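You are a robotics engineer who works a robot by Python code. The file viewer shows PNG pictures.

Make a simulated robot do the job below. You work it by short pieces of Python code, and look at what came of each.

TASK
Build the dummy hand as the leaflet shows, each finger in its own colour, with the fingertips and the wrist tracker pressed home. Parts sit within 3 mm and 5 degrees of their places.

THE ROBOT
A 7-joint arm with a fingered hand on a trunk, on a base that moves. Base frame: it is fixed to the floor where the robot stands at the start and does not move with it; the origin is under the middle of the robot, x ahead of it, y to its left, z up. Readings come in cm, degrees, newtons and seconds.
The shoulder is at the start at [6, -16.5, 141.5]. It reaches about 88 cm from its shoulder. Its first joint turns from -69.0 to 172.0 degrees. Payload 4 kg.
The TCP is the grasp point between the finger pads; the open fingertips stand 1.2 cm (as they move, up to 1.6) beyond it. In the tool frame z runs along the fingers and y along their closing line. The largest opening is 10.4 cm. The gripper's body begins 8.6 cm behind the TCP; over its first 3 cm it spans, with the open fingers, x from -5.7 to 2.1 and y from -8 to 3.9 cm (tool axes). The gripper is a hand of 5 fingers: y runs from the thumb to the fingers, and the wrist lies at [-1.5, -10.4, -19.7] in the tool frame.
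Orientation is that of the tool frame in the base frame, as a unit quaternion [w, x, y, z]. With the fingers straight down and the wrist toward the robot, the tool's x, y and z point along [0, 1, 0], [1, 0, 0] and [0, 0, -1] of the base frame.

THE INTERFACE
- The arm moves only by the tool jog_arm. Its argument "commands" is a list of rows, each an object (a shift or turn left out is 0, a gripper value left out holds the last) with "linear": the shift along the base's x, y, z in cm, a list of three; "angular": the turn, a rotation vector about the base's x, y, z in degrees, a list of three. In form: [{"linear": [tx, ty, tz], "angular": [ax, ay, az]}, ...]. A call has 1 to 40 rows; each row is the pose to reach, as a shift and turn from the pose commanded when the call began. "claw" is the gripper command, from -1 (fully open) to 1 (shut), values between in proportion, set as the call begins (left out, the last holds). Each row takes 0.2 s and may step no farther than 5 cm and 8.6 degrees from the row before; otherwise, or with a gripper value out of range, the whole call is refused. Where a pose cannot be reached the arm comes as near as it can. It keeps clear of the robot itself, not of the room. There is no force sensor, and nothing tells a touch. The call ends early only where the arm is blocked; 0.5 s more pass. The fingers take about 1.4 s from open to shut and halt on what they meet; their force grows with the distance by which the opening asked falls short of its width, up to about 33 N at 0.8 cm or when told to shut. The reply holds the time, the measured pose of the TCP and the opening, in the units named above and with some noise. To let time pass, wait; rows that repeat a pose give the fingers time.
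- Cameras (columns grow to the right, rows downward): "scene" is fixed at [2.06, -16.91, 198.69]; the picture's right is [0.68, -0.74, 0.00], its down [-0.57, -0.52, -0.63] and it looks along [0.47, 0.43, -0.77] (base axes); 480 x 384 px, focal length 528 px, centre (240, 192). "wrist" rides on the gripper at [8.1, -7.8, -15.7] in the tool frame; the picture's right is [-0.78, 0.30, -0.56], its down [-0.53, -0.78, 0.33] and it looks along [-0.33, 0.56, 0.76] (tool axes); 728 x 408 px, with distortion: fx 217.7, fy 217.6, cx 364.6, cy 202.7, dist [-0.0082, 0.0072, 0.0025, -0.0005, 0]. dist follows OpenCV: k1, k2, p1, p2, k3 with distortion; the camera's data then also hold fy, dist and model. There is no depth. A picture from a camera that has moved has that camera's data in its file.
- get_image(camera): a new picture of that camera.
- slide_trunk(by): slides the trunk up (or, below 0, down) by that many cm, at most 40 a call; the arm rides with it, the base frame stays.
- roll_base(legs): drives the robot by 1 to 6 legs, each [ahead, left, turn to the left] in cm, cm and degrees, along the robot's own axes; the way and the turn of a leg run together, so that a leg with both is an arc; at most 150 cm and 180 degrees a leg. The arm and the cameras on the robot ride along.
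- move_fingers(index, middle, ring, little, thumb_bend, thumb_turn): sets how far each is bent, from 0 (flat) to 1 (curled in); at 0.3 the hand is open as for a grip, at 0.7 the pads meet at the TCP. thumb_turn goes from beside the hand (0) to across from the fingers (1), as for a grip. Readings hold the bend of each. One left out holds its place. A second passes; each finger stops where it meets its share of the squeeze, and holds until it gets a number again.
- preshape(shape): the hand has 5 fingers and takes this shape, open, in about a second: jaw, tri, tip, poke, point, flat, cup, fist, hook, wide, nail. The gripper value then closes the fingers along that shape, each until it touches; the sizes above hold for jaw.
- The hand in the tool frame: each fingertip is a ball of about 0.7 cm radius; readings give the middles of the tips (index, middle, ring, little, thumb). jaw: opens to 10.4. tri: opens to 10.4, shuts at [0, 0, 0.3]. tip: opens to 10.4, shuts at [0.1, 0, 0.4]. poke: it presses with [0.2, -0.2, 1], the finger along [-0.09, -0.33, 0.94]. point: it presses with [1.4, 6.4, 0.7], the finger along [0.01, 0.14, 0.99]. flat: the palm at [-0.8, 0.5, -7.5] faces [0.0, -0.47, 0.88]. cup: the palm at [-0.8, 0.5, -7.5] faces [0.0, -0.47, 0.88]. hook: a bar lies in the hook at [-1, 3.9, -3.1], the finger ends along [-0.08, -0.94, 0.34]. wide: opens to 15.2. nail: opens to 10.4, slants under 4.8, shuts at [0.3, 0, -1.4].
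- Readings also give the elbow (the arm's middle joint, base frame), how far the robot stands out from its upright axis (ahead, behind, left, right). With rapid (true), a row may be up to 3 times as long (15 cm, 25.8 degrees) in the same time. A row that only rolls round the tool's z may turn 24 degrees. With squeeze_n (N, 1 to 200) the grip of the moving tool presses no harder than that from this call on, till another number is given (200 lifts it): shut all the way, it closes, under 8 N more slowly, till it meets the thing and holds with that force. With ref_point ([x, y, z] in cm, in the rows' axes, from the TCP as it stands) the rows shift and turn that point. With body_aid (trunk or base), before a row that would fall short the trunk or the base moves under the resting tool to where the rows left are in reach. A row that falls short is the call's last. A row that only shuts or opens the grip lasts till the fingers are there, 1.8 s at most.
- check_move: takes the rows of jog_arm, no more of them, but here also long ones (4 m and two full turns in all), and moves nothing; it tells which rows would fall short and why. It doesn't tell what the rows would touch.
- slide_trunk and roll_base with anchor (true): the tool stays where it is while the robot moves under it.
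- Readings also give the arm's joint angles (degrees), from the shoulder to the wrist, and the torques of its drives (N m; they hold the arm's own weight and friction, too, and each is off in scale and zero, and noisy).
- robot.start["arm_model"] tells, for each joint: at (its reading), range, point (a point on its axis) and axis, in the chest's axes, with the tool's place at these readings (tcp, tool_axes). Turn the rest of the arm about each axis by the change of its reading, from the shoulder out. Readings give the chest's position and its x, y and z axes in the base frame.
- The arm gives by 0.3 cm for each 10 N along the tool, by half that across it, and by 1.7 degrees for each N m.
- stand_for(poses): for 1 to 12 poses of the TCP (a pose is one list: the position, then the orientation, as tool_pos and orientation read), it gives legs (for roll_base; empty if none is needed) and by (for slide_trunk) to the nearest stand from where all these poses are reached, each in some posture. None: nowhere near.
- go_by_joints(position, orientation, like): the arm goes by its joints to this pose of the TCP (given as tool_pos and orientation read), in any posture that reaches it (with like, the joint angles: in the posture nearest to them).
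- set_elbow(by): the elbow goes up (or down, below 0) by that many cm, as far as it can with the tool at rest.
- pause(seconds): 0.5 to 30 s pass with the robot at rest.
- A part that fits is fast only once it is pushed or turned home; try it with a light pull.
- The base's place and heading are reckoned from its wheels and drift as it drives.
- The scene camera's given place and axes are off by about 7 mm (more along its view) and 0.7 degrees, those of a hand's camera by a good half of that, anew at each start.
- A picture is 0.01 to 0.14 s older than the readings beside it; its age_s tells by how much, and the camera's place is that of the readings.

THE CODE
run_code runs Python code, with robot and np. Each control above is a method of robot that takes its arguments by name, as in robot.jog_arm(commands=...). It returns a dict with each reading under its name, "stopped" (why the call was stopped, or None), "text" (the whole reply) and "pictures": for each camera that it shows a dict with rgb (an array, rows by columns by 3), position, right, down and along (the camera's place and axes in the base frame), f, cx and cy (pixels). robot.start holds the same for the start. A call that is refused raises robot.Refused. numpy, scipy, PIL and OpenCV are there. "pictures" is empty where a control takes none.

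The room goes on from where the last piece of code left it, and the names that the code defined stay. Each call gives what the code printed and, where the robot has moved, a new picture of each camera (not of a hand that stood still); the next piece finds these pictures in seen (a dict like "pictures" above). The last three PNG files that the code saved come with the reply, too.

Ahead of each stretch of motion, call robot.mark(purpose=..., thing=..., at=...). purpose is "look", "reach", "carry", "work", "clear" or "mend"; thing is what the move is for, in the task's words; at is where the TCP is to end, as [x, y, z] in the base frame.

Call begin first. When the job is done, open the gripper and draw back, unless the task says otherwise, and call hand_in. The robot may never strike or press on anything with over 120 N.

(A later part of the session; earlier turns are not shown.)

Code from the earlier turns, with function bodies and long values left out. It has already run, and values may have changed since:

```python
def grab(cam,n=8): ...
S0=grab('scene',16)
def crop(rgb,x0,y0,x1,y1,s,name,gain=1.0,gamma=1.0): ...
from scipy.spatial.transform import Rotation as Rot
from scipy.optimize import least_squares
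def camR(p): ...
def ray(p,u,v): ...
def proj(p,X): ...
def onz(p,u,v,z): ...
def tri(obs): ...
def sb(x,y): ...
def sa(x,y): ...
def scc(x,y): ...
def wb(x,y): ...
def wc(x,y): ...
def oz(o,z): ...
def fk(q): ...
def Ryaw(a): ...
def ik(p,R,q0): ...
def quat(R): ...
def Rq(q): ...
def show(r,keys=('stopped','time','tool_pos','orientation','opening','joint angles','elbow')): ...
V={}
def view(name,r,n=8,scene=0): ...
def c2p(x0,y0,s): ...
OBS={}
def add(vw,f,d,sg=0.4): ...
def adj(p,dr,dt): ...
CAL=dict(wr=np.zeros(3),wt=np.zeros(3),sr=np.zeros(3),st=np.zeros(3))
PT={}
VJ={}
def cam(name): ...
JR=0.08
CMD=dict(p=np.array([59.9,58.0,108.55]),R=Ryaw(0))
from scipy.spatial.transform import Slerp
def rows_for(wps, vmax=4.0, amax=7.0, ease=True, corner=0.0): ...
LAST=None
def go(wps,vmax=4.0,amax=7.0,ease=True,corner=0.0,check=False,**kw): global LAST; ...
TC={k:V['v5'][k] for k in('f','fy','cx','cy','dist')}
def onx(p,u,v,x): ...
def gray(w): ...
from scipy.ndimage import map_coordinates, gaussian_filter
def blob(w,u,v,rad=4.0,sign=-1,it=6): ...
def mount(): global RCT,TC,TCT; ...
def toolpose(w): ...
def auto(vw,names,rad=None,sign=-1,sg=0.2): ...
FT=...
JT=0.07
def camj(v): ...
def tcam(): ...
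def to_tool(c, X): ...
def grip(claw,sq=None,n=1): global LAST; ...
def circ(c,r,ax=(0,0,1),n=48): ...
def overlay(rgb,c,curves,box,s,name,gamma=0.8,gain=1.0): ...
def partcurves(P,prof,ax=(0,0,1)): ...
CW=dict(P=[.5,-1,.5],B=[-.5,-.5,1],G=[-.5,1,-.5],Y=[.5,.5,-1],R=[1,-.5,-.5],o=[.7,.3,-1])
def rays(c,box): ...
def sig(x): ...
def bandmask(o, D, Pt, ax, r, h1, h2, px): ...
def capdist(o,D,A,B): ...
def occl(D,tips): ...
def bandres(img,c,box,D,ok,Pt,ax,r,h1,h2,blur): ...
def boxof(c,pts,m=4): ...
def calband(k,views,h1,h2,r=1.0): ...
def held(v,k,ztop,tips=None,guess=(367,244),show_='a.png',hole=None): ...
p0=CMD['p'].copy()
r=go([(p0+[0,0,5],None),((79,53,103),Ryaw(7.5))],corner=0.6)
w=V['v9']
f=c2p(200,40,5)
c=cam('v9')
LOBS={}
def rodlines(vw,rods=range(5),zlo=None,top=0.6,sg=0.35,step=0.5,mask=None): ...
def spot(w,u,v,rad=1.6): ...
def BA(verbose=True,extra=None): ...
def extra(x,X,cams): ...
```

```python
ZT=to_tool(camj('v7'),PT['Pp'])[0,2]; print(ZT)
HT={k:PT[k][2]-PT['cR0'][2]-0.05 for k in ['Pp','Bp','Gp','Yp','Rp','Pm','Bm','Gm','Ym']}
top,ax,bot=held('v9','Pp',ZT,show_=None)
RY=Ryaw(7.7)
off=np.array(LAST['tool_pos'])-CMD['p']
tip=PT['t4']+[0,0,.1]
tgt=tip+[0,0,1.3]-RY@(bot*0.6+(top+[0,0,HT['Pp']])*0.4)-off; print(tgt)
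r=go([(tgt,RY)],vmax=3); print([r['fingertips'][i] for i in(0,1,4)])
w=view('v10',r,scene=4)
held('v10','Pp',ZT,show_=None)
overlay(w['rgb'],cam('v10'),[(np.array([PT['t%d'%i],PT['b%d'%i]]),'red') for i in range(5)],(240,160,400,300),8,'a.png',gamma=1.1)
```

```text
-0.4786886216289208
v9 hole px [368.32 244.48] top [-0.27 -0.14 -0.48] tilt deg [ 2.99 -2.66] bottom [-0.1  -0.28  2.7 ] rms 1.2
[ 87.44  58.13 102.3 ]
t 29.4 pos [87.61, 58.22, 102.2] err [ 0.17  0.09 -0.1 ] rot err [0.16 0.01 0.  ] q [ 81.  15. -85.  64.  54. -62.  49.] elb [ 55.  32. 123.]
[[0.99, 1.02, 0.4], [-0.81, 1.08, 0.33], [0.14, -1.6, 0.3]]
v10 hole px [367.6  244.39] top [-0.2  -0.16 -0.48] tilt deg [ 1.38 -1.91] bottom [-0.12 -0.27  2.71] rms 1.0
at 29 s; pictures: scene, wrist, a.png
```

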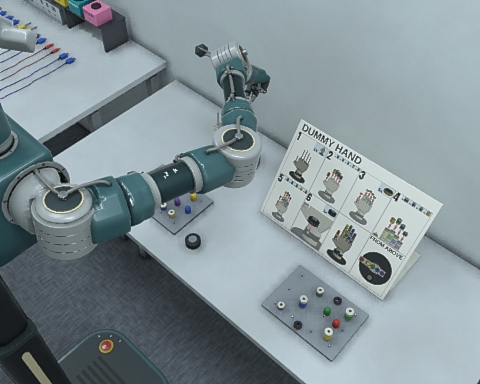

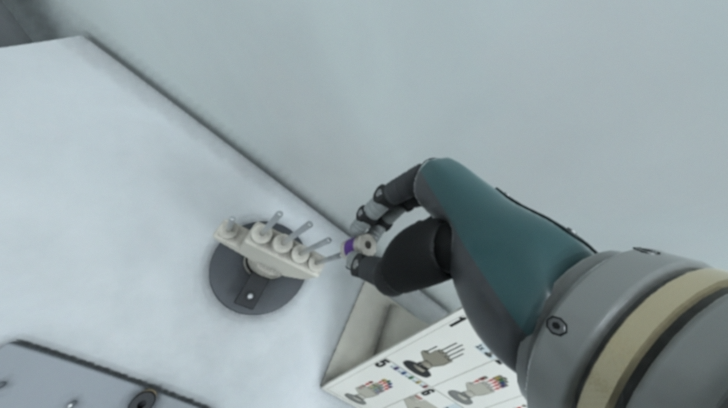

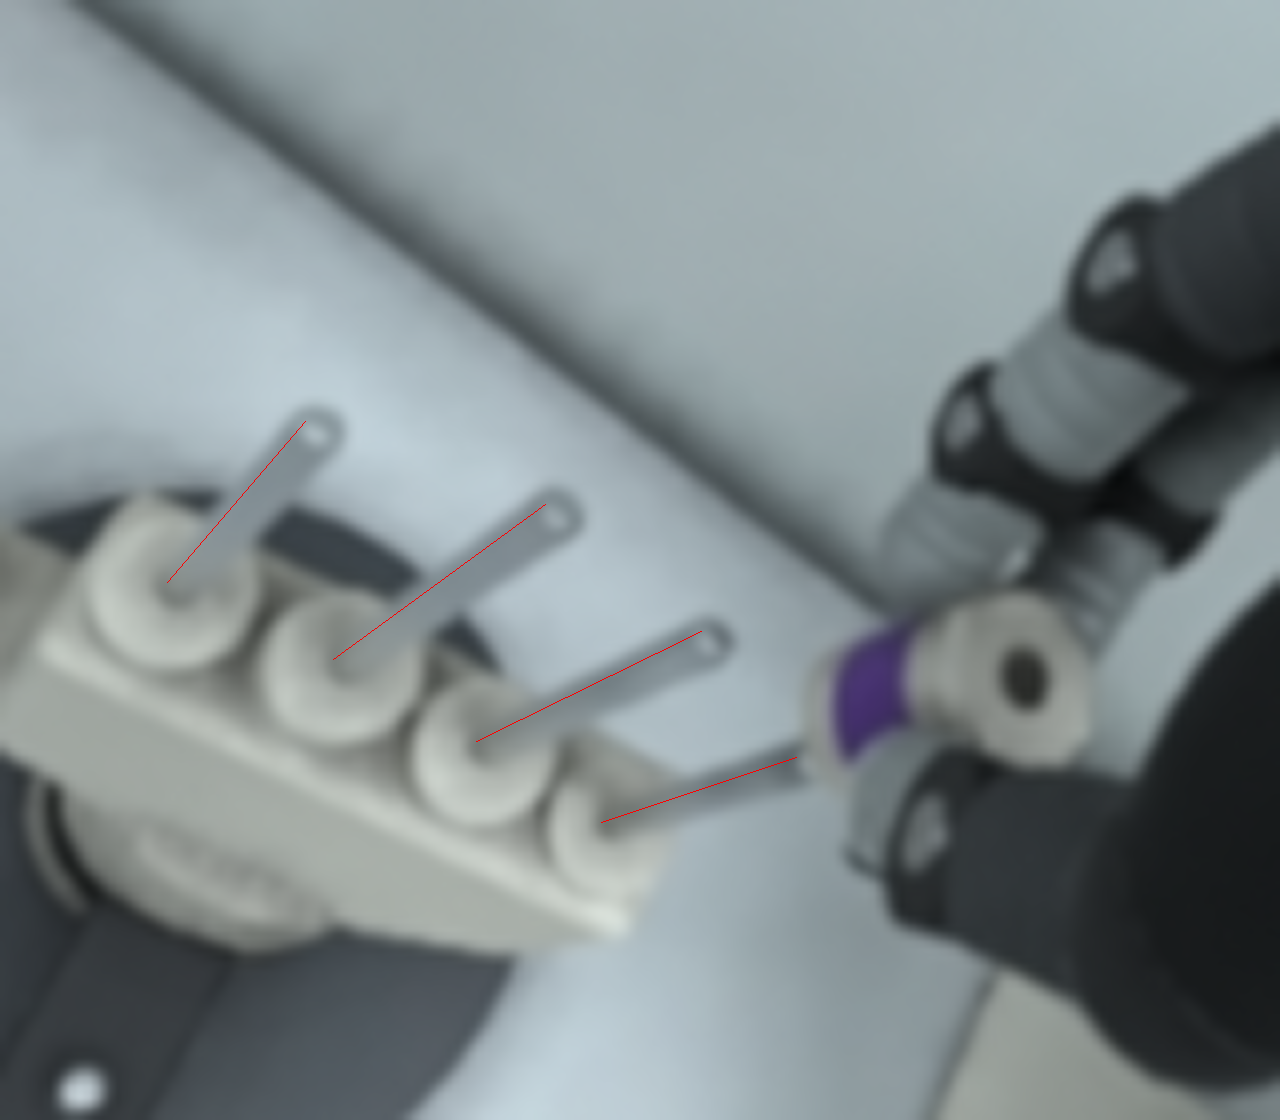

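```python
f=c2p(240,160,8); OBS['v10']={}
for k,xy in dict(h1=(315,433),h2=(553,517),h3=(707,642)).items(): u,v,a=spot(w,*f(*xy)); OBS['v10'][k]=(u,v,.25)
OBS['v10']['stud']=(*blob(w,*f(82,1090),5,1),.4)
for k,xy in dict(b1=(175,585),b2=(341,665),b3=(483,747),b4=(612,828)).items(): OBS['v10'][k]=(*f(*xy),1.0)
uv=proj(cam('v10'),PT['h0'])[0]+[1.2,1.4]; u,v,a=spot(w,*uv); OBS['v10']['h0']=(u,v,.4); print(uv,u,v,a)
sd=BA(extra=extra,verbose=False); rodlines('v10',step=.4); sd=BA(extra=extra)
for i in range(5): print(PT['t%d'%i],PT['h%d'%i])
ZT=to_tool(camj('v7'),PT['Pp'])[0,2]
top,ax,bot=held('v10','Pp',ZT,show_='b.png')
print('rod in tool',to_tool(camj('v10'),[PT['t4'],PT['b4']]))
overlay(w['rgb'],camj('v10'),[(np.array([PT['t%d'%i],PT['b%d'%i]]),'red') for i in range(5)],(270,200,390,290),11,'a.png',gamma=1.1)
```

```text
[231.42 218.88] 231.71916933122355 218.93370690566516 17.389881
wr [-0.2  -0.3   0.01] [0.09 0.1  0.1 ] wt [-0.11  0.13  0.39] [0.04 0.05 0.15] sr [-0.01 -0.2   0.81] st [ 0.77 -1.22  1.07]
v3 rms 0.31 worst t2 0.74 lines 27 0.07 [-0.02 -0.01  0.05  0.02  0.02  0.04]
v2 rms 0.48 worst b4 1.18 lines 16 0.10 [-0.03  0.01 -0.03  0.01 -0.03 -0.02]
v1 rms 0.46 worst t2 0.82 lines 25 0.06 [ 0.09  0.02 -0.02  0.02  0.04  0.05]
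S rms 0.34 worst t3 0.81 lines 19 0.46 
v4 rms 0.34 worst b4 0.91 lines 5 0.07 [-0.03 -0.07  0.01  0.06 -0.04 -0.03]
v5 rms 0.09 worst cR2 0.20 lines 1 0.00 [ 0.03 -0.03 -0.01  0.05  0.05 -0.  ]
v6 rms 0.08 worst Yp 0.12 lines 1 0.00 [ 0.   -0.01 -0.03 -0.05 -0.05 -0.03]
v7 rms 0.04 worst Yp 0.05 lines 1 0.00 [ 0.01  0.02  0.01 -0.02  0.06 -0.01]
v8 rms 0.09 worst Yp 0.12 lines 1 0.00 [ 0.01  0.04  0.03 -0.02  0.06 -0.01]
v9 rms 0.29 worst oB 0.63 lines 34 0.10 [-0.08 -0.03  0.03 -0.02 -0.05  0.09]
v10 rms 0.35 worst b4 0.69 lines 23 0.11 [ 0.01  0.03 -0.03 -0.05 -0.07 -0.07]
[85.97 68.23 92.01] [85.93 68.24 91.98]
[86.4  64.97 99.52] [86.37 64.96 99.46]
[ 86.76  62.6  100.69] [ 86.72  62.59 100.64]
[87.1  60.22 99.8 ] [87.07 60.22 99.72]
[87.44 57.87 97.98] [87.42 57.81 97.92]
v10 hole px [367.6  244.39] top [-0.2  -0.16 -0.47] tilt deg [ 1.33 -1.89] bottom [-0.13 -0.26  2.71] rms 1.1
rod in tool [[-0.22 -0.26  4.33]
 [-0.22 -0.25 10.56]]
at 29 s; pictures: b.png, a.png
```

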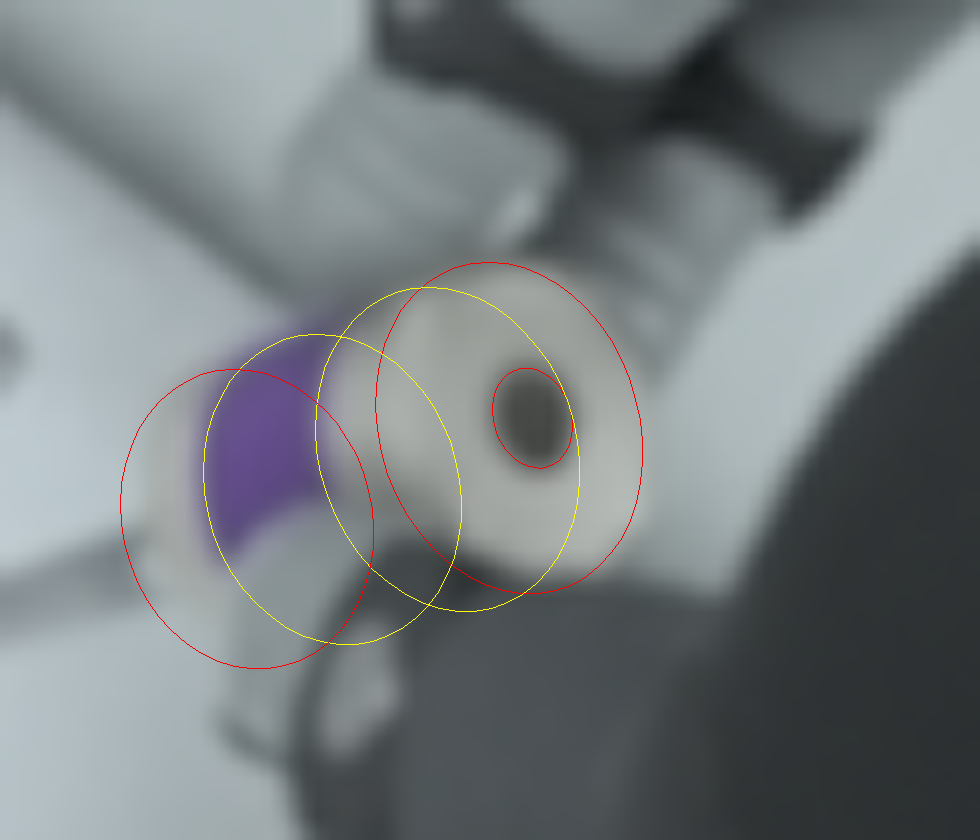

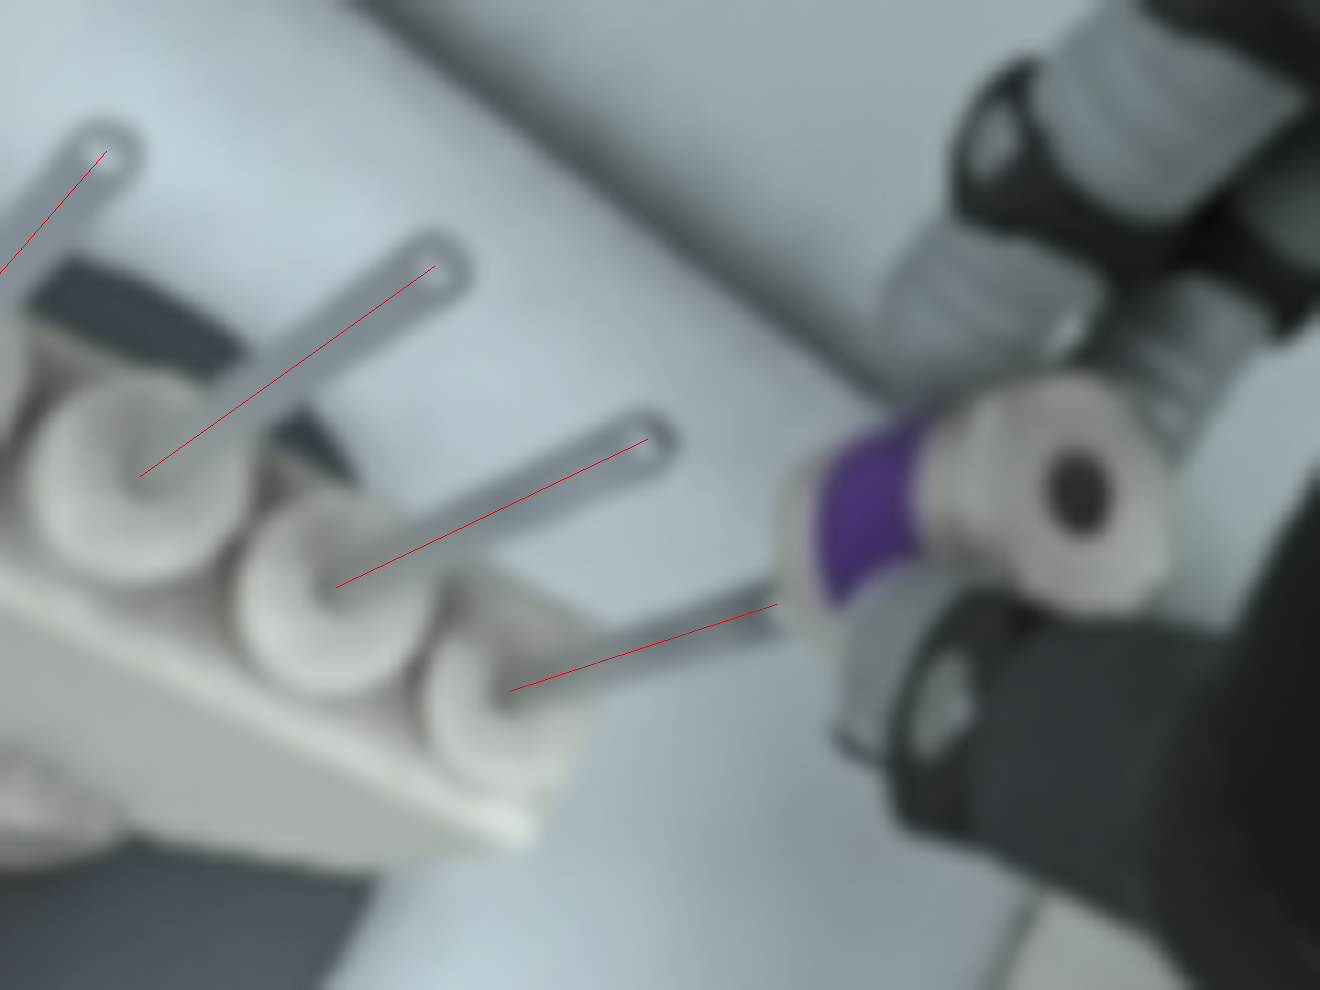

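```python
d=RY@np.array([-0.07,-0.02,0]); p0=CMD['p']+d
r=go([(p0-[0,0,0.8],None),(p0-[0,0,2.5],None)],vmax=0.5,ease=False); print([r['fingertips'][i] for i in(0,1,4)],r['joint torques'])
w=view('v11',r)
top,ax,bot=held('v11','Pp',ZT,show_=None)
overlay(w['rgb'],cam('v11'),[(np.array([PT['t%d'%i],PT['b%d'%i]]),'red') for i in range(5)],(270,190,400,290),10,'a.png',gamma=1.0)
```

```text
t 30.8 pos [87.6, 58.13, 99.57] err [ 0.17  0.08 -0.23] rot err [0.16 0.01 0.  ] q [ 79.  14. -86.  63.  53. -60.  50.] elb [ 55.  32. 122.]
[[0.78, 1.07, 0.35], [-0.81, 1.08, 0.33], [0.14, -1.6, 0.3]] [30.53, 0.73, 7.08, 0.32, -0.37, 0.44, 0.11]
v11 hole px [367.5  244.22] top [-0.19 -0.15 -0.47] tilt deg [-0.55 -4.35] bottom [-0.22 -0.39  2.71] rms 1.0
at 31 s; pictures: scene, wrist, a.png
```

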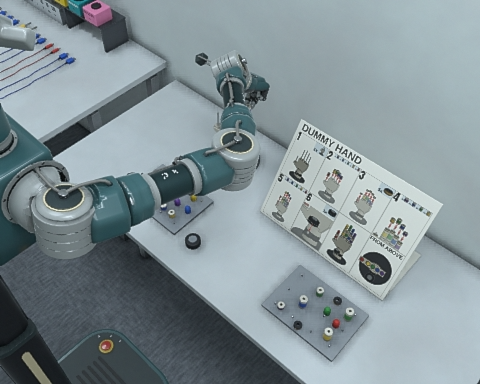

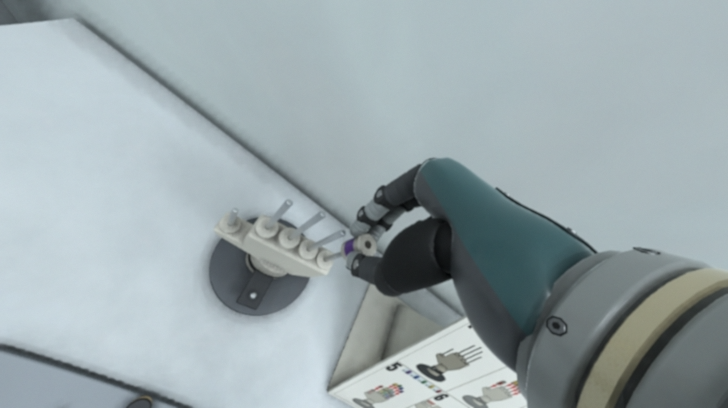

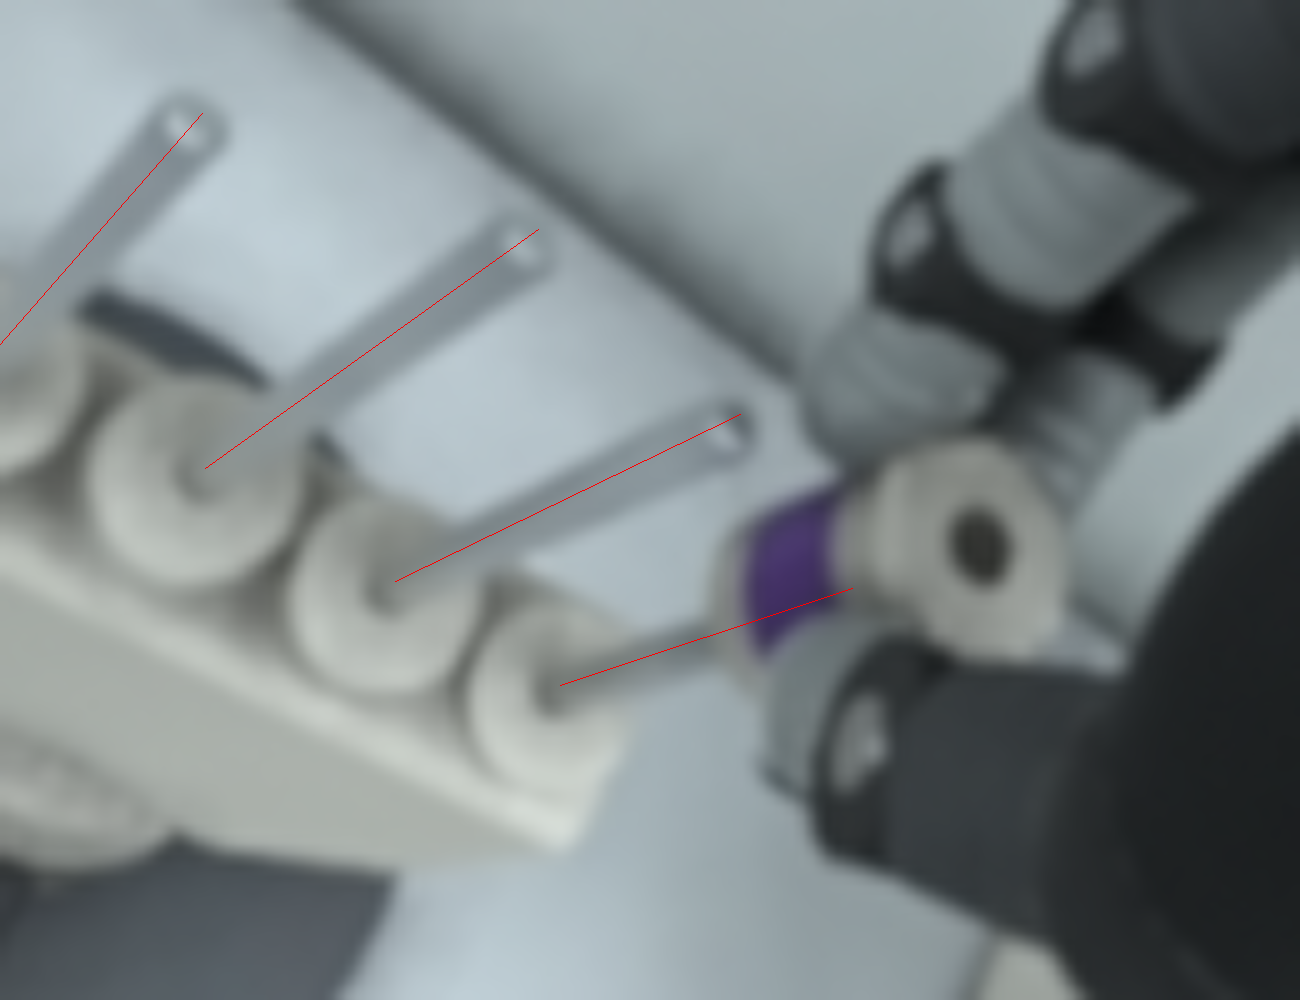

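```python
p0=CMD['p'].copy()
r=go([(p0-[0,0,4.85],None)],vmax=1.3); print([r['fingertips'][i] for i in(0,1,4)],r['joint torques'])
w=view('v12',r,n=6)
crop(w['rgb'],270,170,420,290,8,'a.png')
robot.mark(purpose='clear',thing='purple long segment',at=[87.5,58,103])
r=grip(0.27,200)
r=go([(CMD['p']+[0,0,8.5],None)],vmax=3)
w=view('v13',r,n=6)
crop(w['rgb'],210,170,400,320,7,'b.png')
```

```text
t 33.0 pos [87.54, 58.01, 94.88] err [ 0.11 -0.04 -0.07] rot err [0.16 0.01 0.  ] q [ 75.  13. -87.  59.  49. -55.  50.] elb [ 54.  33. 119.]
[[0.95, 0.91, 0.4], [-0.88, 1.08, 0.43], [-0.03, -1.63, 0.28]] [30.83, 0.77, 7.03, 0.33, -0.42, 0.23, 0.06]
t 34.5 None open 3.73 tips [[0.94, 2.62, 0.43], [-0.93, 2.57, 0.42], [-0.04, -2.73, 0.3]] [87.49, 58.05, 94.9]
t 35.9 pos [87.53, 58.0, 103.52] err [ 0.1  -0.05  0.07] rot err [0.16 0.01 0.  ] q [ 82.  15. -84.  64.  55. -63.  48.] elb [ 55.  32. 124.]
at 36 s; pictures: scene, wrist, a.png, b.png
```

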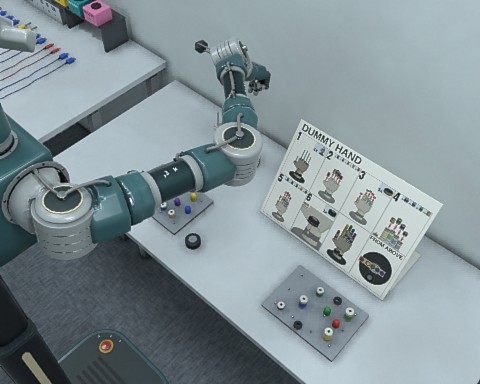

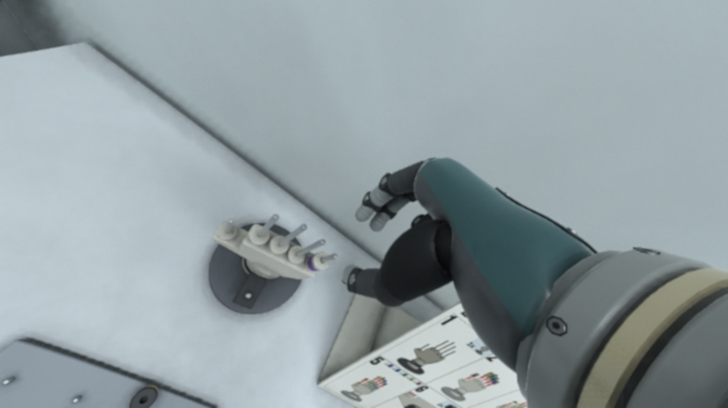

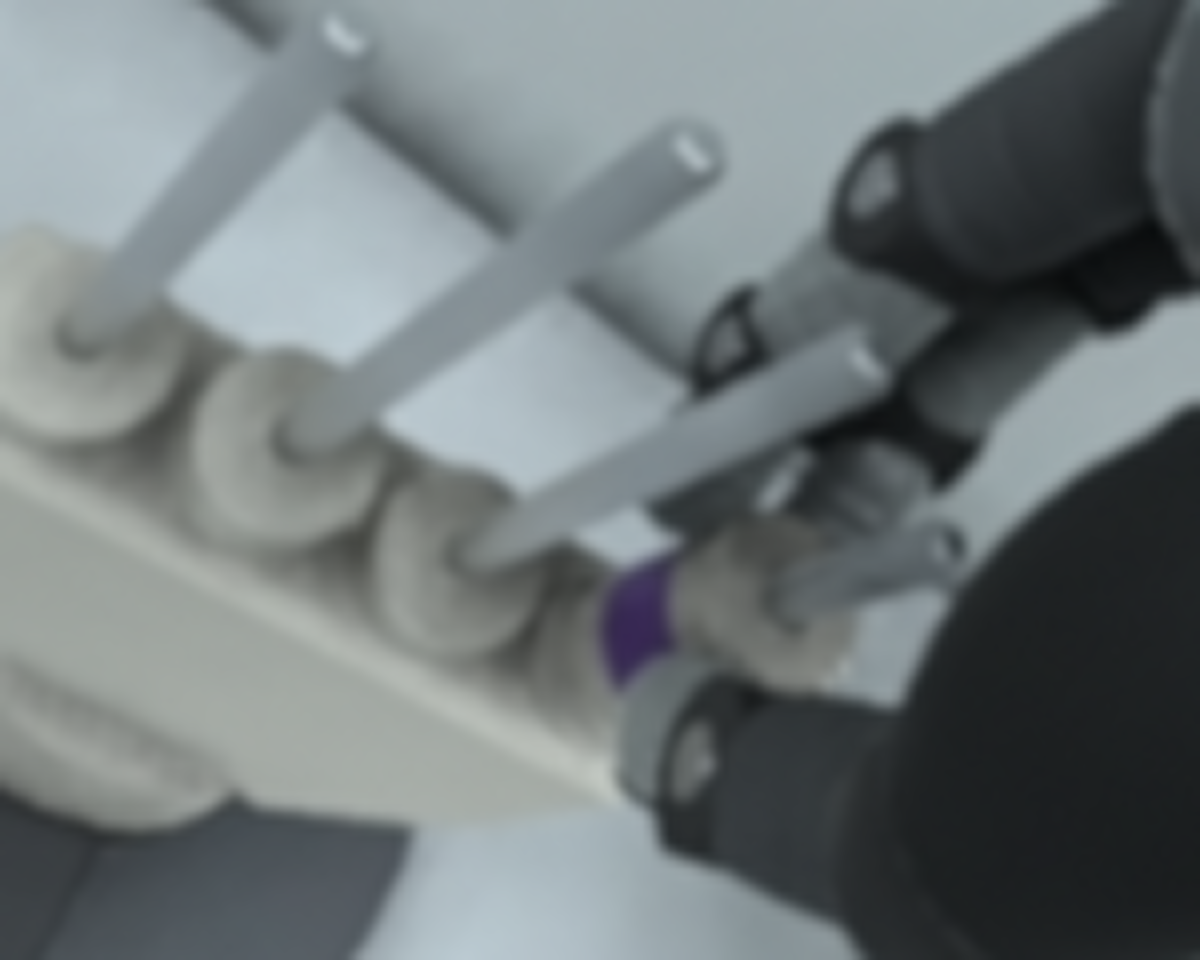

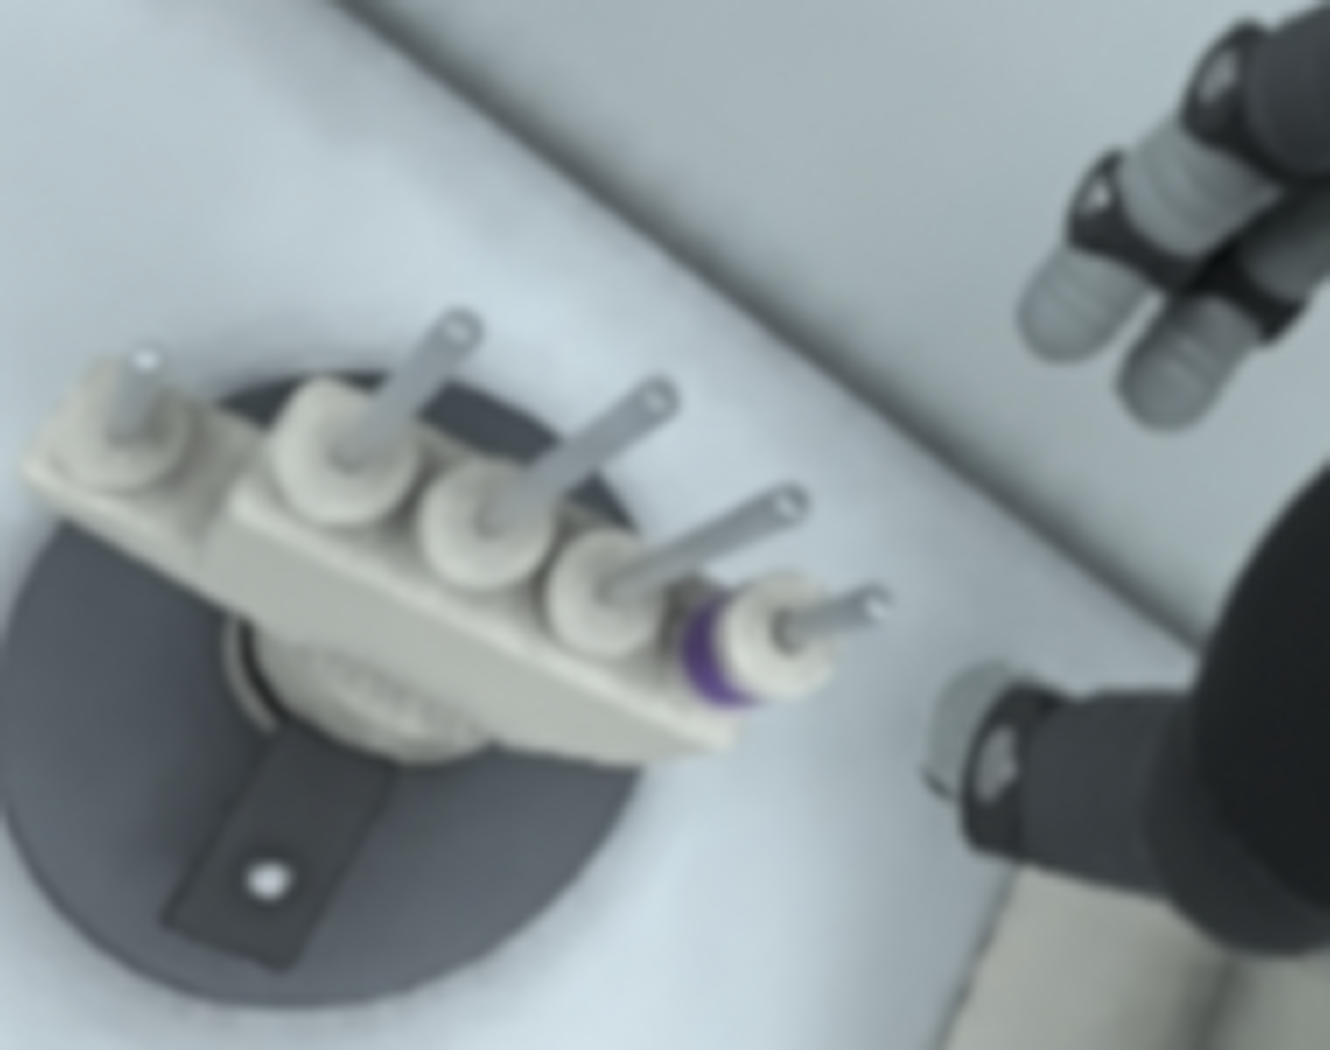

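```python
def find_spots(vw,rods,init=None,sg=.3,stud=True):
    w=V[vw]; c=camj(vw); o=OBS.setdefault(vw,{})
    pred=np.array([proj(c,PT['h%d'%i])[0] for i in rods]); g=gray(w); h=gaussian_filter(g,0.6)-gaussian_filter(g,1.7)
    s=np.arange(-3,3.01,.1); X,Y=np.meshgrid(s,s); sc=sum(map_coordinates(h,[p[1]+Y,p[0]+X],order=1,mode='nearest') for p in pred)
    j=np.unravel_index(sc.argmax(),sc.shape); sh=np.array([X[j],Y[j]])
    for i,p in zip(rods,pred):
        if not(3<p[0]<724 and 3<p[1]<404): continue
        u,v,a=spot(w,*(p+sh),1.2)
        if a>3 and np.hypot(u-p[0]-sh[0],v-p[1]-sh[1])<1.15: o['h%d'%i]=(u,v,sg)
    if stud:
        p=proj(c,PT['stud'])[0]+sh*.6
        if 6<p[0]<720 and 6<p[1]<400: o['stud']=(*blob(w,*p,5,1),.5)
    return sh
def localize(vw,verbose=True,jt=0.08,jr=0.08):
    o=OBS[vw]; ks=[k for k in o if k in PT]; X=np.array([PT[k] for k in ks]); uv=np.array([o[k] for k in ks]); L=LOBS.get(vw,[])
    T=np.array([PT['t%d'%i] for i in range(5)]); B=np.array([PT['b%d'%i] for i in range(5)])
    def f(j):
        c=adj(V[vw],CAL['wr']+j[:3],CAL['wt']+j[3:]); res=[j[:3]/np.radians(jr),j[3:]/jt,((proj(c,X)-uv[:,:2])/uv[:,2:]).ravel()]
        if len(L):
            k=L[:,0].astype(int); a=proj(c,T)[k]; b=proj(c,B)[k]; d=b-a; d/=np.linalg.norm(d,axis=1)[:,None]
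            res.append(((L[:,1]-a[:,0])*-d[:,1]+(L[:,2]-a[:,1])*d[:,0])/L[:,3])
        return np.concatenate(res)
    s=least_squares(f,np.zeros(6),loss='soft_l1',f_scale=2,x_scale=[.001]*3+[.05]*3); VJ[vw]=s.x
    if verbose: print('loc',vw,np.degrees(s.x[:3]),s.x[3:],{k:np.round(e,1).tolist() for k,e in zip(ks,proj(camj(vw),X)-uv[:,:2])},'lines',len(L))
for v,rods in (('v11',[0,1,2,3]),('v12',[1,2,3,4]),('v13',[0,1,2,3,4])):
    print(find_spots(v,rods)); localize(v); rodlines(v,rods=[0,1,2,3] if v!='v12' else [0,1,2],step=.5); localize(v)
sd=BA(extra=extra)
for i in range(5): print(PT['t%d'%i],PT['h%d'%i],PT['b%d'%i])
# caps: solid of revolution fitted to the colour
def capmask(o,D,base,ax,r,H,px,hd=None):
    # ax: from base to apex; ellipsoidal dome of height hd on a cylinder
    hd=hd or r; m=np.full(D.shape[:2],-9.); 
    hs=np.r_[0.02,np.linspace(0,H-hd,5)[1:],H-hd+hd*np.sin(np.radians(np.arange(10,90,10)))]
    rs=np.r_[[r]*5,r*np.cos(np.radians(np.arange(10,90,10)))]
    ca=D@ax
    for h,rr in zip(hs,rs):
        C=base+ax*h; t=((C-o)@ax)/ca; q=o+D*t[...,None]-C; dist=np.linalg.norm(q,axis=-1)
        qn=q/np.maximum(dist,1e-6)[...,None]; k=np.abs(ca)/np.sqrt(ca**2+((D*qn).sum(-1))**2)
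        m=np.maximum(m,(rr-dist)*k)
    return sig(m/(0.3*px))
ZTR=np.mean([PT[k][2] for k in PT if k[0]=='c']); print('tray z',ZTR)
CAP={}
def fitcap(k,xy,views,free=True):
    data=[]
    for v in views:
        c=cam('S') if v=='S' else camj(v); w=S0 if v=='S' else V[v]
        box=boxof(c,np.r_[circ([*xy,ZTR],1.1),circ([*xy,ZTR+2.6],.9)],3); img=(w['rgb']@np.array(CW[k[0]]))[box[1]:box[3],box[0]:box[2]]
        lum=gaussian_filter(gray(w),1)[box[1]:box[3],box[0]:box[2]]
        data.append((img,c,rays(c,box),1.0 if v=='S' else 1.4))
    def f(x):
        res=[]
        for img,c,D,bl in data:
            B=np.array([x[0],x[1],ZTR]); m=gaussian_filter(capmask(c['position'],D,B,np.array([0,0,1.]),x[2],x[3],np.linalg.norm(B-c['position'])/c['f']),bl)
            H,W=m.shape; U,Vv=np.meshgrid(np.linspace(-1,1,W),np.linspace(-1,1,H)); A=np.stack([m,m*U,m*Vv,np.ones_like(m)],-1).reshape(-1,4)
            res.append(A@np.linalg.lstsq(A,img.ravel(),rcond=None)[0]-img.ravel())
        return np.concatenate(res)
    s=least_squares(f,[*xy,.85,2.4],loss='soft_l1',f_scale=5,x_scale=.05); CAP[k]=s.x; print(k,s.x,np.sqrt(np.mean(s.fun**2)))
for k,uv in dict(Pt=(625,420),Bt=(728,497),Yt=(785,370)).items(): fitcap(k,onz(cam('S'),*c2p(115,160,10)(*uv),ZTR+1.2)[:2],['S','v2','v3','v4','v9'])
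for k,uv in dict(Gt=(650,479),Rt=(729,590)).items(): fitcap(k,onz(cam('S'),*c2p(255,258,9)(*uv),ZTR+1.2)[:2],['S','v3','v4']+(['v5','v6','v7'] if k=='Rt' else []))
```

```text
[-1.2  1.5]
loc v11 [-0.04  0.03 -0.04] [ 0.12 -0.08 -0.01] {'h0': [-0.4, -0.3], 'h1': [0.4, 0.3], 'h2': [0.1, 0.2], 'h3': [-0.0, -0.3], 'stud': [-0.3, -0.0]} lines 0
loc v11 [-0.02  0.01 -0.02] [ 0.11 -0.09 -0.02] {'h0': [-0.3, -0.3], 'h1': [0.4, 0.3], 'h2': [0.2, 0.2], 'h3': [-0.0, -0.3], 'stud': [-0.3, -0.1]} lines 20
[0.3 1.3]
loc v12 [-0.03  0.03 -0.01] [-0.01 -0.07  0.09] {'h1': [0.2, 0.3], 'h3': [-0.3, -0.1], 'h4': [0.2, -0.2], 'stud': [-0.7, -0.2]} lines 0
loc v12 [-0.03  0.02 -0.02] [-0.03 -0.09  0.05] {'h1': [0.6, 0.7], 'h3': [-0.1, 0.2], 'h4': [0.3, -0.0], 'stud': [-0.4, -0.1]} lines 17
[-1.1  1.5]
loc v13 [-0.04  0.01  0.02] [ 0.1  -0.13  0.01] {'h0': [-0.3, 0.1], 'h1': [-0.1, 0.1], 'h2': [0.3, 0.0], 'h3': [0.4, -0.0], 'h4': [-0.3, -0.5], 'stud': [-0.0, 0.1]} lines 0
loc v13 [-0.03  0.    0.01] [ 0.11 -0.12 -0.01] {'h0': [-0.2, 0.1], 'h1': [-0.1, -0.0], 'h2': [0.2, -0.1], 'h3': [0.3, -0.1], 'h4': [-0.3, -0.6], 'stud': [-0.0, 0.1]} lines 9
wr [-0.15 -0.28  0.06] [0.09 0.09 0.09] wt [-0.11  0.12  0.43] [0.04 0.05 0.14] sr [-0.01 -0.17  0.84] st [ 0.82 -1.2   1.18]
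v3 rms 0.31 worst t2 0.76 lines 27 0.08 [-0.02  0.01  0.05  0.03  0.04  0.06]
v2 rms 0.48 worst b4 1.23 lines 16 0.10 [-0.02  0.01 -0.03  0.01 -0.03 -0.01]
v1 rms 0.47 worst t2 0.84 lines 25 0.07 [ 0.11 -0.01 -0.03  0.04  0.04  0.06]
S rms 0.34 worst t3 0.82 lines 19 0.46 
v4 rms 0.35 worst b4 0.92 lines 5 0.07 [-0.04 -0.06  0.01  0.06 -0.03 -0.03]
v5 rms 0.09 worst cR2 0.20 lines 1 0.00 [ 0.03 -0.03 -0.01  0.05  0.05 -0.01]
v6 rms 0.08 worst Yp 0.12 lines 1 0.00 [ 0.01 -0.01 -0.03 -0.05 -0.04 -0.03]
v7 rms 0.04 worst Yp 0.05 lines 1 0.00 [ 0.01  0.02  0.01 -0.02  0.06 -0.02]
v8 rms 0.09 worst Yp 0.12 lines 1 0.00 [ 0.01  0.04  0.03 -0.02  0.07 -0.02]
v9 rms 0.29 worst oB 0.64 lines 34 0.10 [-0.05 -0.03  0.04 -0.05 -0.02  0.1 ]
v10 rms 0.37 worst b4 0.73 lines 23 0.12 [ 0.02  0.03 -0.02 -0.09 -0.01 -0.07]
v11 rms 0.24 worst h0 0.31 lines 20 0.42 [-0.    0.   -0.01  0.07 -0.04 -0.01]
v12 rms 0.34 worst h1 0.55 lines 17 0.12 [-0.02  0.01 -0.02 -0.06 -0.03  0.02]
v13 rms 0.30 worst h4 0.55 lines 9 0.09 [-0.02 -0.01  0.02  0.05 -0.07 -0.01]
[85.9  68.2  91.99] [85.87 68.19 91.96] [85.9  68.19 87.14]
[86.35 64.94 99.48] [86.33 64.96 99.4 ] [86.35 64.93 92.27]
[ 86.69  62.57 100.66] [ 86.66  62.58 100.6 ] [86.69 62.57 92.52]
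[87.06 60.21 99.78] [86.99 60.21 99.7 ] [87.06 60.21 92.18]
[87.38 57.86 97.95] [87.35 57.79 97.87] [87.38 57.86 91.73]
tray z 76.84437069962563
Pt [61.34 60.81  0.78  2.43] 2.2183753433269633
Bt [61.5  56.55  0.78  2.41] 4.261632734286225
Yt [65.78 58.72  0.79  2.47] 4.868416673802217
Gt [63.63  8.21  0.74  2.6 ] 3.296519922546111
Rt [62.49  4.6   0.78  2.67] 3.9796523593714217
at 36 s; pictures: none, as the robot has not moved
```

```python
ONTRAY={}
def refresh_tray():
    for k in list(ONTRAY):
        if k in PT: ONTRAY[k]=(PT[k][0],PT[k][1],1.1 if k[0]=='o' else (1.0 if k[1]=='p' else .93),PT[k][2])
for k in ['Bp','Gp','Yp','Rp','Pm','Bm','Gm','Ym','oA','oB','oC','oD','oE']: ONTRAY[k]=None
refresh_tray()
for k,c_ in CAP.items(): ONTRAY[k]=(c_[0],c_[1],.8,ZTR+c_[3])
ONTRAY['trk']=(*PT['trk'][:2],1.95,PT['trk'][2])
# tray pins on their grids
def grid(pre):
    ks=[k for k in PT if k[0]==pre and k[1:].isdigit()]; A=np.array([[1,int(k[1]),int(k[2])] for k in ks]); co=np.linalg.lstsq(A,np.array([PT[k] for k in ks]),rcond=None)[0]
    return {pre+'%d%d'%(i,j):np.array([1,i,j])@co for i in range(3) for j in range(4)}
PINS={**grid('d'),**grid('e')}; print({k:np.round(v,1).tolist() for k,v in PINS.items()})
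def handballs(op):
    B=[]
    def seg(a,b,ra,rb,n=5):
        for t in np.linspace(0,1,n): B.append((*(np.array(a)*(1-t)+np.array(b)*t),ra*(1-t)+rb*t))
    yf=op/2+.7; yt=-(op/2+.83)
    for x in (.88,-.88):
        tip=(x,yf,.4); dip=(x,yf+1.5-0.16*op,-.8); pip=(x,2.9+.2*op,-3.5)
        seg(tip,dip,.72,.78); seg(dip,pip,.78,.85); seg(pip,(x,2.3,-7.5),.9,1.0)
    th=(0,yt,.3); ip=(.1,yt-.9,-1.6); seg(th,ip,.85,.95); seg(ip,(.3,-3.5,-5),.95,1.3); seg((.3,-3.5,-5),(0,-3.3,-8),1.6,1.9)
    for x,dz in((-2.55,0),(-4.1,-.8)):
        seg((x,2.3,-7.5+dz),(x,2.2,-4.2+dz),.9,.88); seg((x,2.2,-4.2+dz),(x,-.45,-3.85+dz),.85,.78); seg((x,-.45,-3.85+dz),(x,-.75,-5.5+dz),.75,.7)
    for x in np.linspace(-4.3,.9,5):
        for y in (-3,-1.5,0,1.5): B.append((x,y,-7.5+.534*(y-.5)-1.7,1.5))
    return np.array(B)
def clearance(p,R,op,obst):
    B=handballs(op); C=B[:,:3]@R.T+p; best=(9,None)
    for k,(x,y,r,zt) in obst.items():
        dr=np.maximum(np.hypot(C[:,0]-x,C[:,1]-y)-r,0); dz=np.maximum(C[:,2]-zt,0); d=(np.hypot(dr,dz)-B[:,3]).min()
        if d<best[0]: best=(round(float(d),2),k)
    return best
def trayobst(k):
    o={n:v for n,v in ONTRAY.items() if n!=k}; o.update({n:(v[0],v[1],.2,ZTR+.65) for n,v in PINS.items()}); return o
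def yawscan(k,ztool,op,yaws=range(-45,61,7)):
    x,y,r,zt=ONTRAY[k]
    print(k,[(a,*clearance(np.array([x,y,zt+ztool])-Ryaw(a)@[0,-.15,0],Ryaw(a),op,trayobst(k))) for a in yaws])
for k in ['Bp','Gp','Yp']: yawscan(k,-.5,3.8,[-20,-10,0,8,20,30])
```

```text
{'d00': [55.7, 73.3, 77.3], 'd01': [55.8, 67.7, 77.3], 'd02': [55.9, 62.1, 77.3], 'd03': [56.0, 56.5, 77.3], 'd10': [61.1, 73.4, 77.2], 'd11': [61.2, 67.8, 77.2], 'd12': [61.4, 62.2, 77.3], 'd13': [61.5, 56.6, 77.3], 'd20': [66.6, 73.5, 77.2], 'd21': [66.7, 67.9, 77.2], 'd22': [66.8, 62.3, 77.2], 'd23': [67.0, 56.7, 77.2], 'e00': [56.8, 19.2, 77.4], 'e01': [56.9, 13.6, 77.4], 'e02': [57.0, 8.0, 77.4], 'e03': [57.1, 2.4, 77.4], 'e10': [62.3, 19.4, 77.3], 'e11': [62.4, 13.7, 77.3], 'e12': [62.6, 8.1, 77.3], 'e13': [62.7, 2.5, 77.3], 'e20': [67.9, 19.5, 77.1], 'e21': [68.0, 13.9, 77.1], 'e22': [68.1, 8.2, 77.1], 'e23': [68.2, 2.6, 77.1]}
Bp [(-20, 0.98, 'Gm'), (-10, 1.11, 'Gm'), (0, 0.94, 'Gm'), (8, 0.95, 'Gm'), (20, 1.18, 'Gm'), (30, 1.53, 'Gm')]
Gp [(-20, -0.04, 'Rt'), (-10, -0.03, 'Rt'), (0, 0.11, 'Rt'), (8, 0.33, 'Rt'), (20, 0.76, 'Rt'), (30, 1.17, 'Rt')]
Yp [(-20, -0.21, 'Rt'), (-10, -0.27, 'Rt'), (0, -0.08, 'Rt'), (8, -0.02, 'Rt'), (20, -0.27, 'Rt'), (30, -0.21, 'Rt')]
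at 36 s; pictures: none, as the robot has not moved
```

```python
RY=Ryaw(8.2); NV=[13]
def nv(): NV[0]+=1; return 'v%d'%NV[0]
def clawfor(op): return float(np.clip(1-2*op/10.4,-1,1))
OFFT=np.array([0.12,0.05,-0.09])
def tray_loc(v,names,verbose=True):
    # find visible bores near their predicted places, then locate the camera
    w=V[v]; c=cam(v); o=OBS.setdefault(v,{}); t=tcam()
    for k in names:
        uv=proj(c,PT[k])[0]; d=(PT[k]-c['position'])@c['along']
        if not(7<uv[0]<720 and 7<uv[1]<401): continue
        u,vv=blob(w,*uv,max(2.0,0.55*c['f']/d))
        if np.hypot(u-uv[0],vv-uv[1])<3: o[k]=(u,vv,.3)
        else: print('  skip',k,np.array([u,vv])-uv)
    if o: localize(v,verbose)
def reach(k,what,yaw,ztool=-.5,op=3.6,R=None,lead=None,hover=0.0,cy=-.15,cx=0.0):
    x,y,r_,zt=ONTRAY[k]; R=Ryaw(yaw) if R is None else R
    hole=np.array([x,y,zt]); tgt=hole-R@[cx,cy,0]+[0,0,ztool]-OFFT
    robot.mark(purpose='reach',thing=what,at=tgt.round(1).tolist())
    p0=CMD['p']; wps=[]
    if lead is None and p0[0]>80: wps.append(((79,p0[1]+np.clip((y-p0[1])*.15,-6,6),p0[2]-.3),Slerp([0,1],Rot.from_matrix([CMD['R'],R]))(.15).as_matrix()))
    elif lead: wps+=lead
    wps+=[(np.array([*tgt[:2],max(tgt[2]+5,84.5)]),R),(tgt+[0,0,max(hover,1.8)],None)]
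    r=go(wps,corner=.55,claw=clawfor(op),squeeze_n=200) if hover else go_ap(wps,tgt,claw=clawfor(op),squeeze_n=200)
    v=nv(); view(v,r,n=6); return v
def go_ap(wps,tgt,**kw):
    # flowing path, then a slow straight last stretch, in one call
    global LAST
    rows,p,R=rows_for(wps,4.0,7.0,True,.55); last=rows[-1]; n=max(1,int(np.ceil(np.linalg.norm(tgt-p)/.9)))
    for i in range(1,n+1): rows.append(dict(linear=(p+(tgt-p)*i/n-CMD['p']).tolist(),angular=last['angular']))
    r=robot.jog_arm(commands=rows,**kw); LAST=r
    if r['stopped']:
        print('STOPPED',r['text']); CMD['p']=np.array(r['tool_pos']); CMD['R']=Rq(r['orientation']); raise RuntimeError('stopped')
    CMD['p']=np.array(tgt,float); CMD['R']=R
    print('t',r['time'],'pos',r['tool_pos'],'err',np.array(r['tool_pos'])-tgt,'rot err',np.degrees(Rot.from_matrix(Rq(r['orientation'])@R.T).as_rotvec()),'q',np.round(r['joint angles']),'elb',np.round(r['elbow']))
    return r
v=reach('Bp','blue long finger segment',8.2,op=3.6)
tray_loc(v,['Bp','Pm','oE','Yp']); print('in tool',to_tool(camj(v),PT['Bp']))
crop(V[v]['rgb'],290,180,450,340,7,'a.png')
```

```text
t 40.1 pos [61.23, 13.85, 80.35] err [ 0.14 -0.07  0.03] rot err [ 0.    0.   -0.09] q [ 52.  79. -96.  92.  47. -12.  39.] elb [ 28.   6. 122.]
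loc v14 [ 0.03 -0.   -0.04] [-0.03  0.08  0.01] {'Bp': [0.0, 0.2], 'Pm': [0.1, -0.2], 'oE': [-0.2, -0.0], 'Yp': [-0.0, 0.1]} lines 0
in tool [[ 0.09 -0.02 -0.41]]
at 40 s; pictures: scene, wrist, a.png
```

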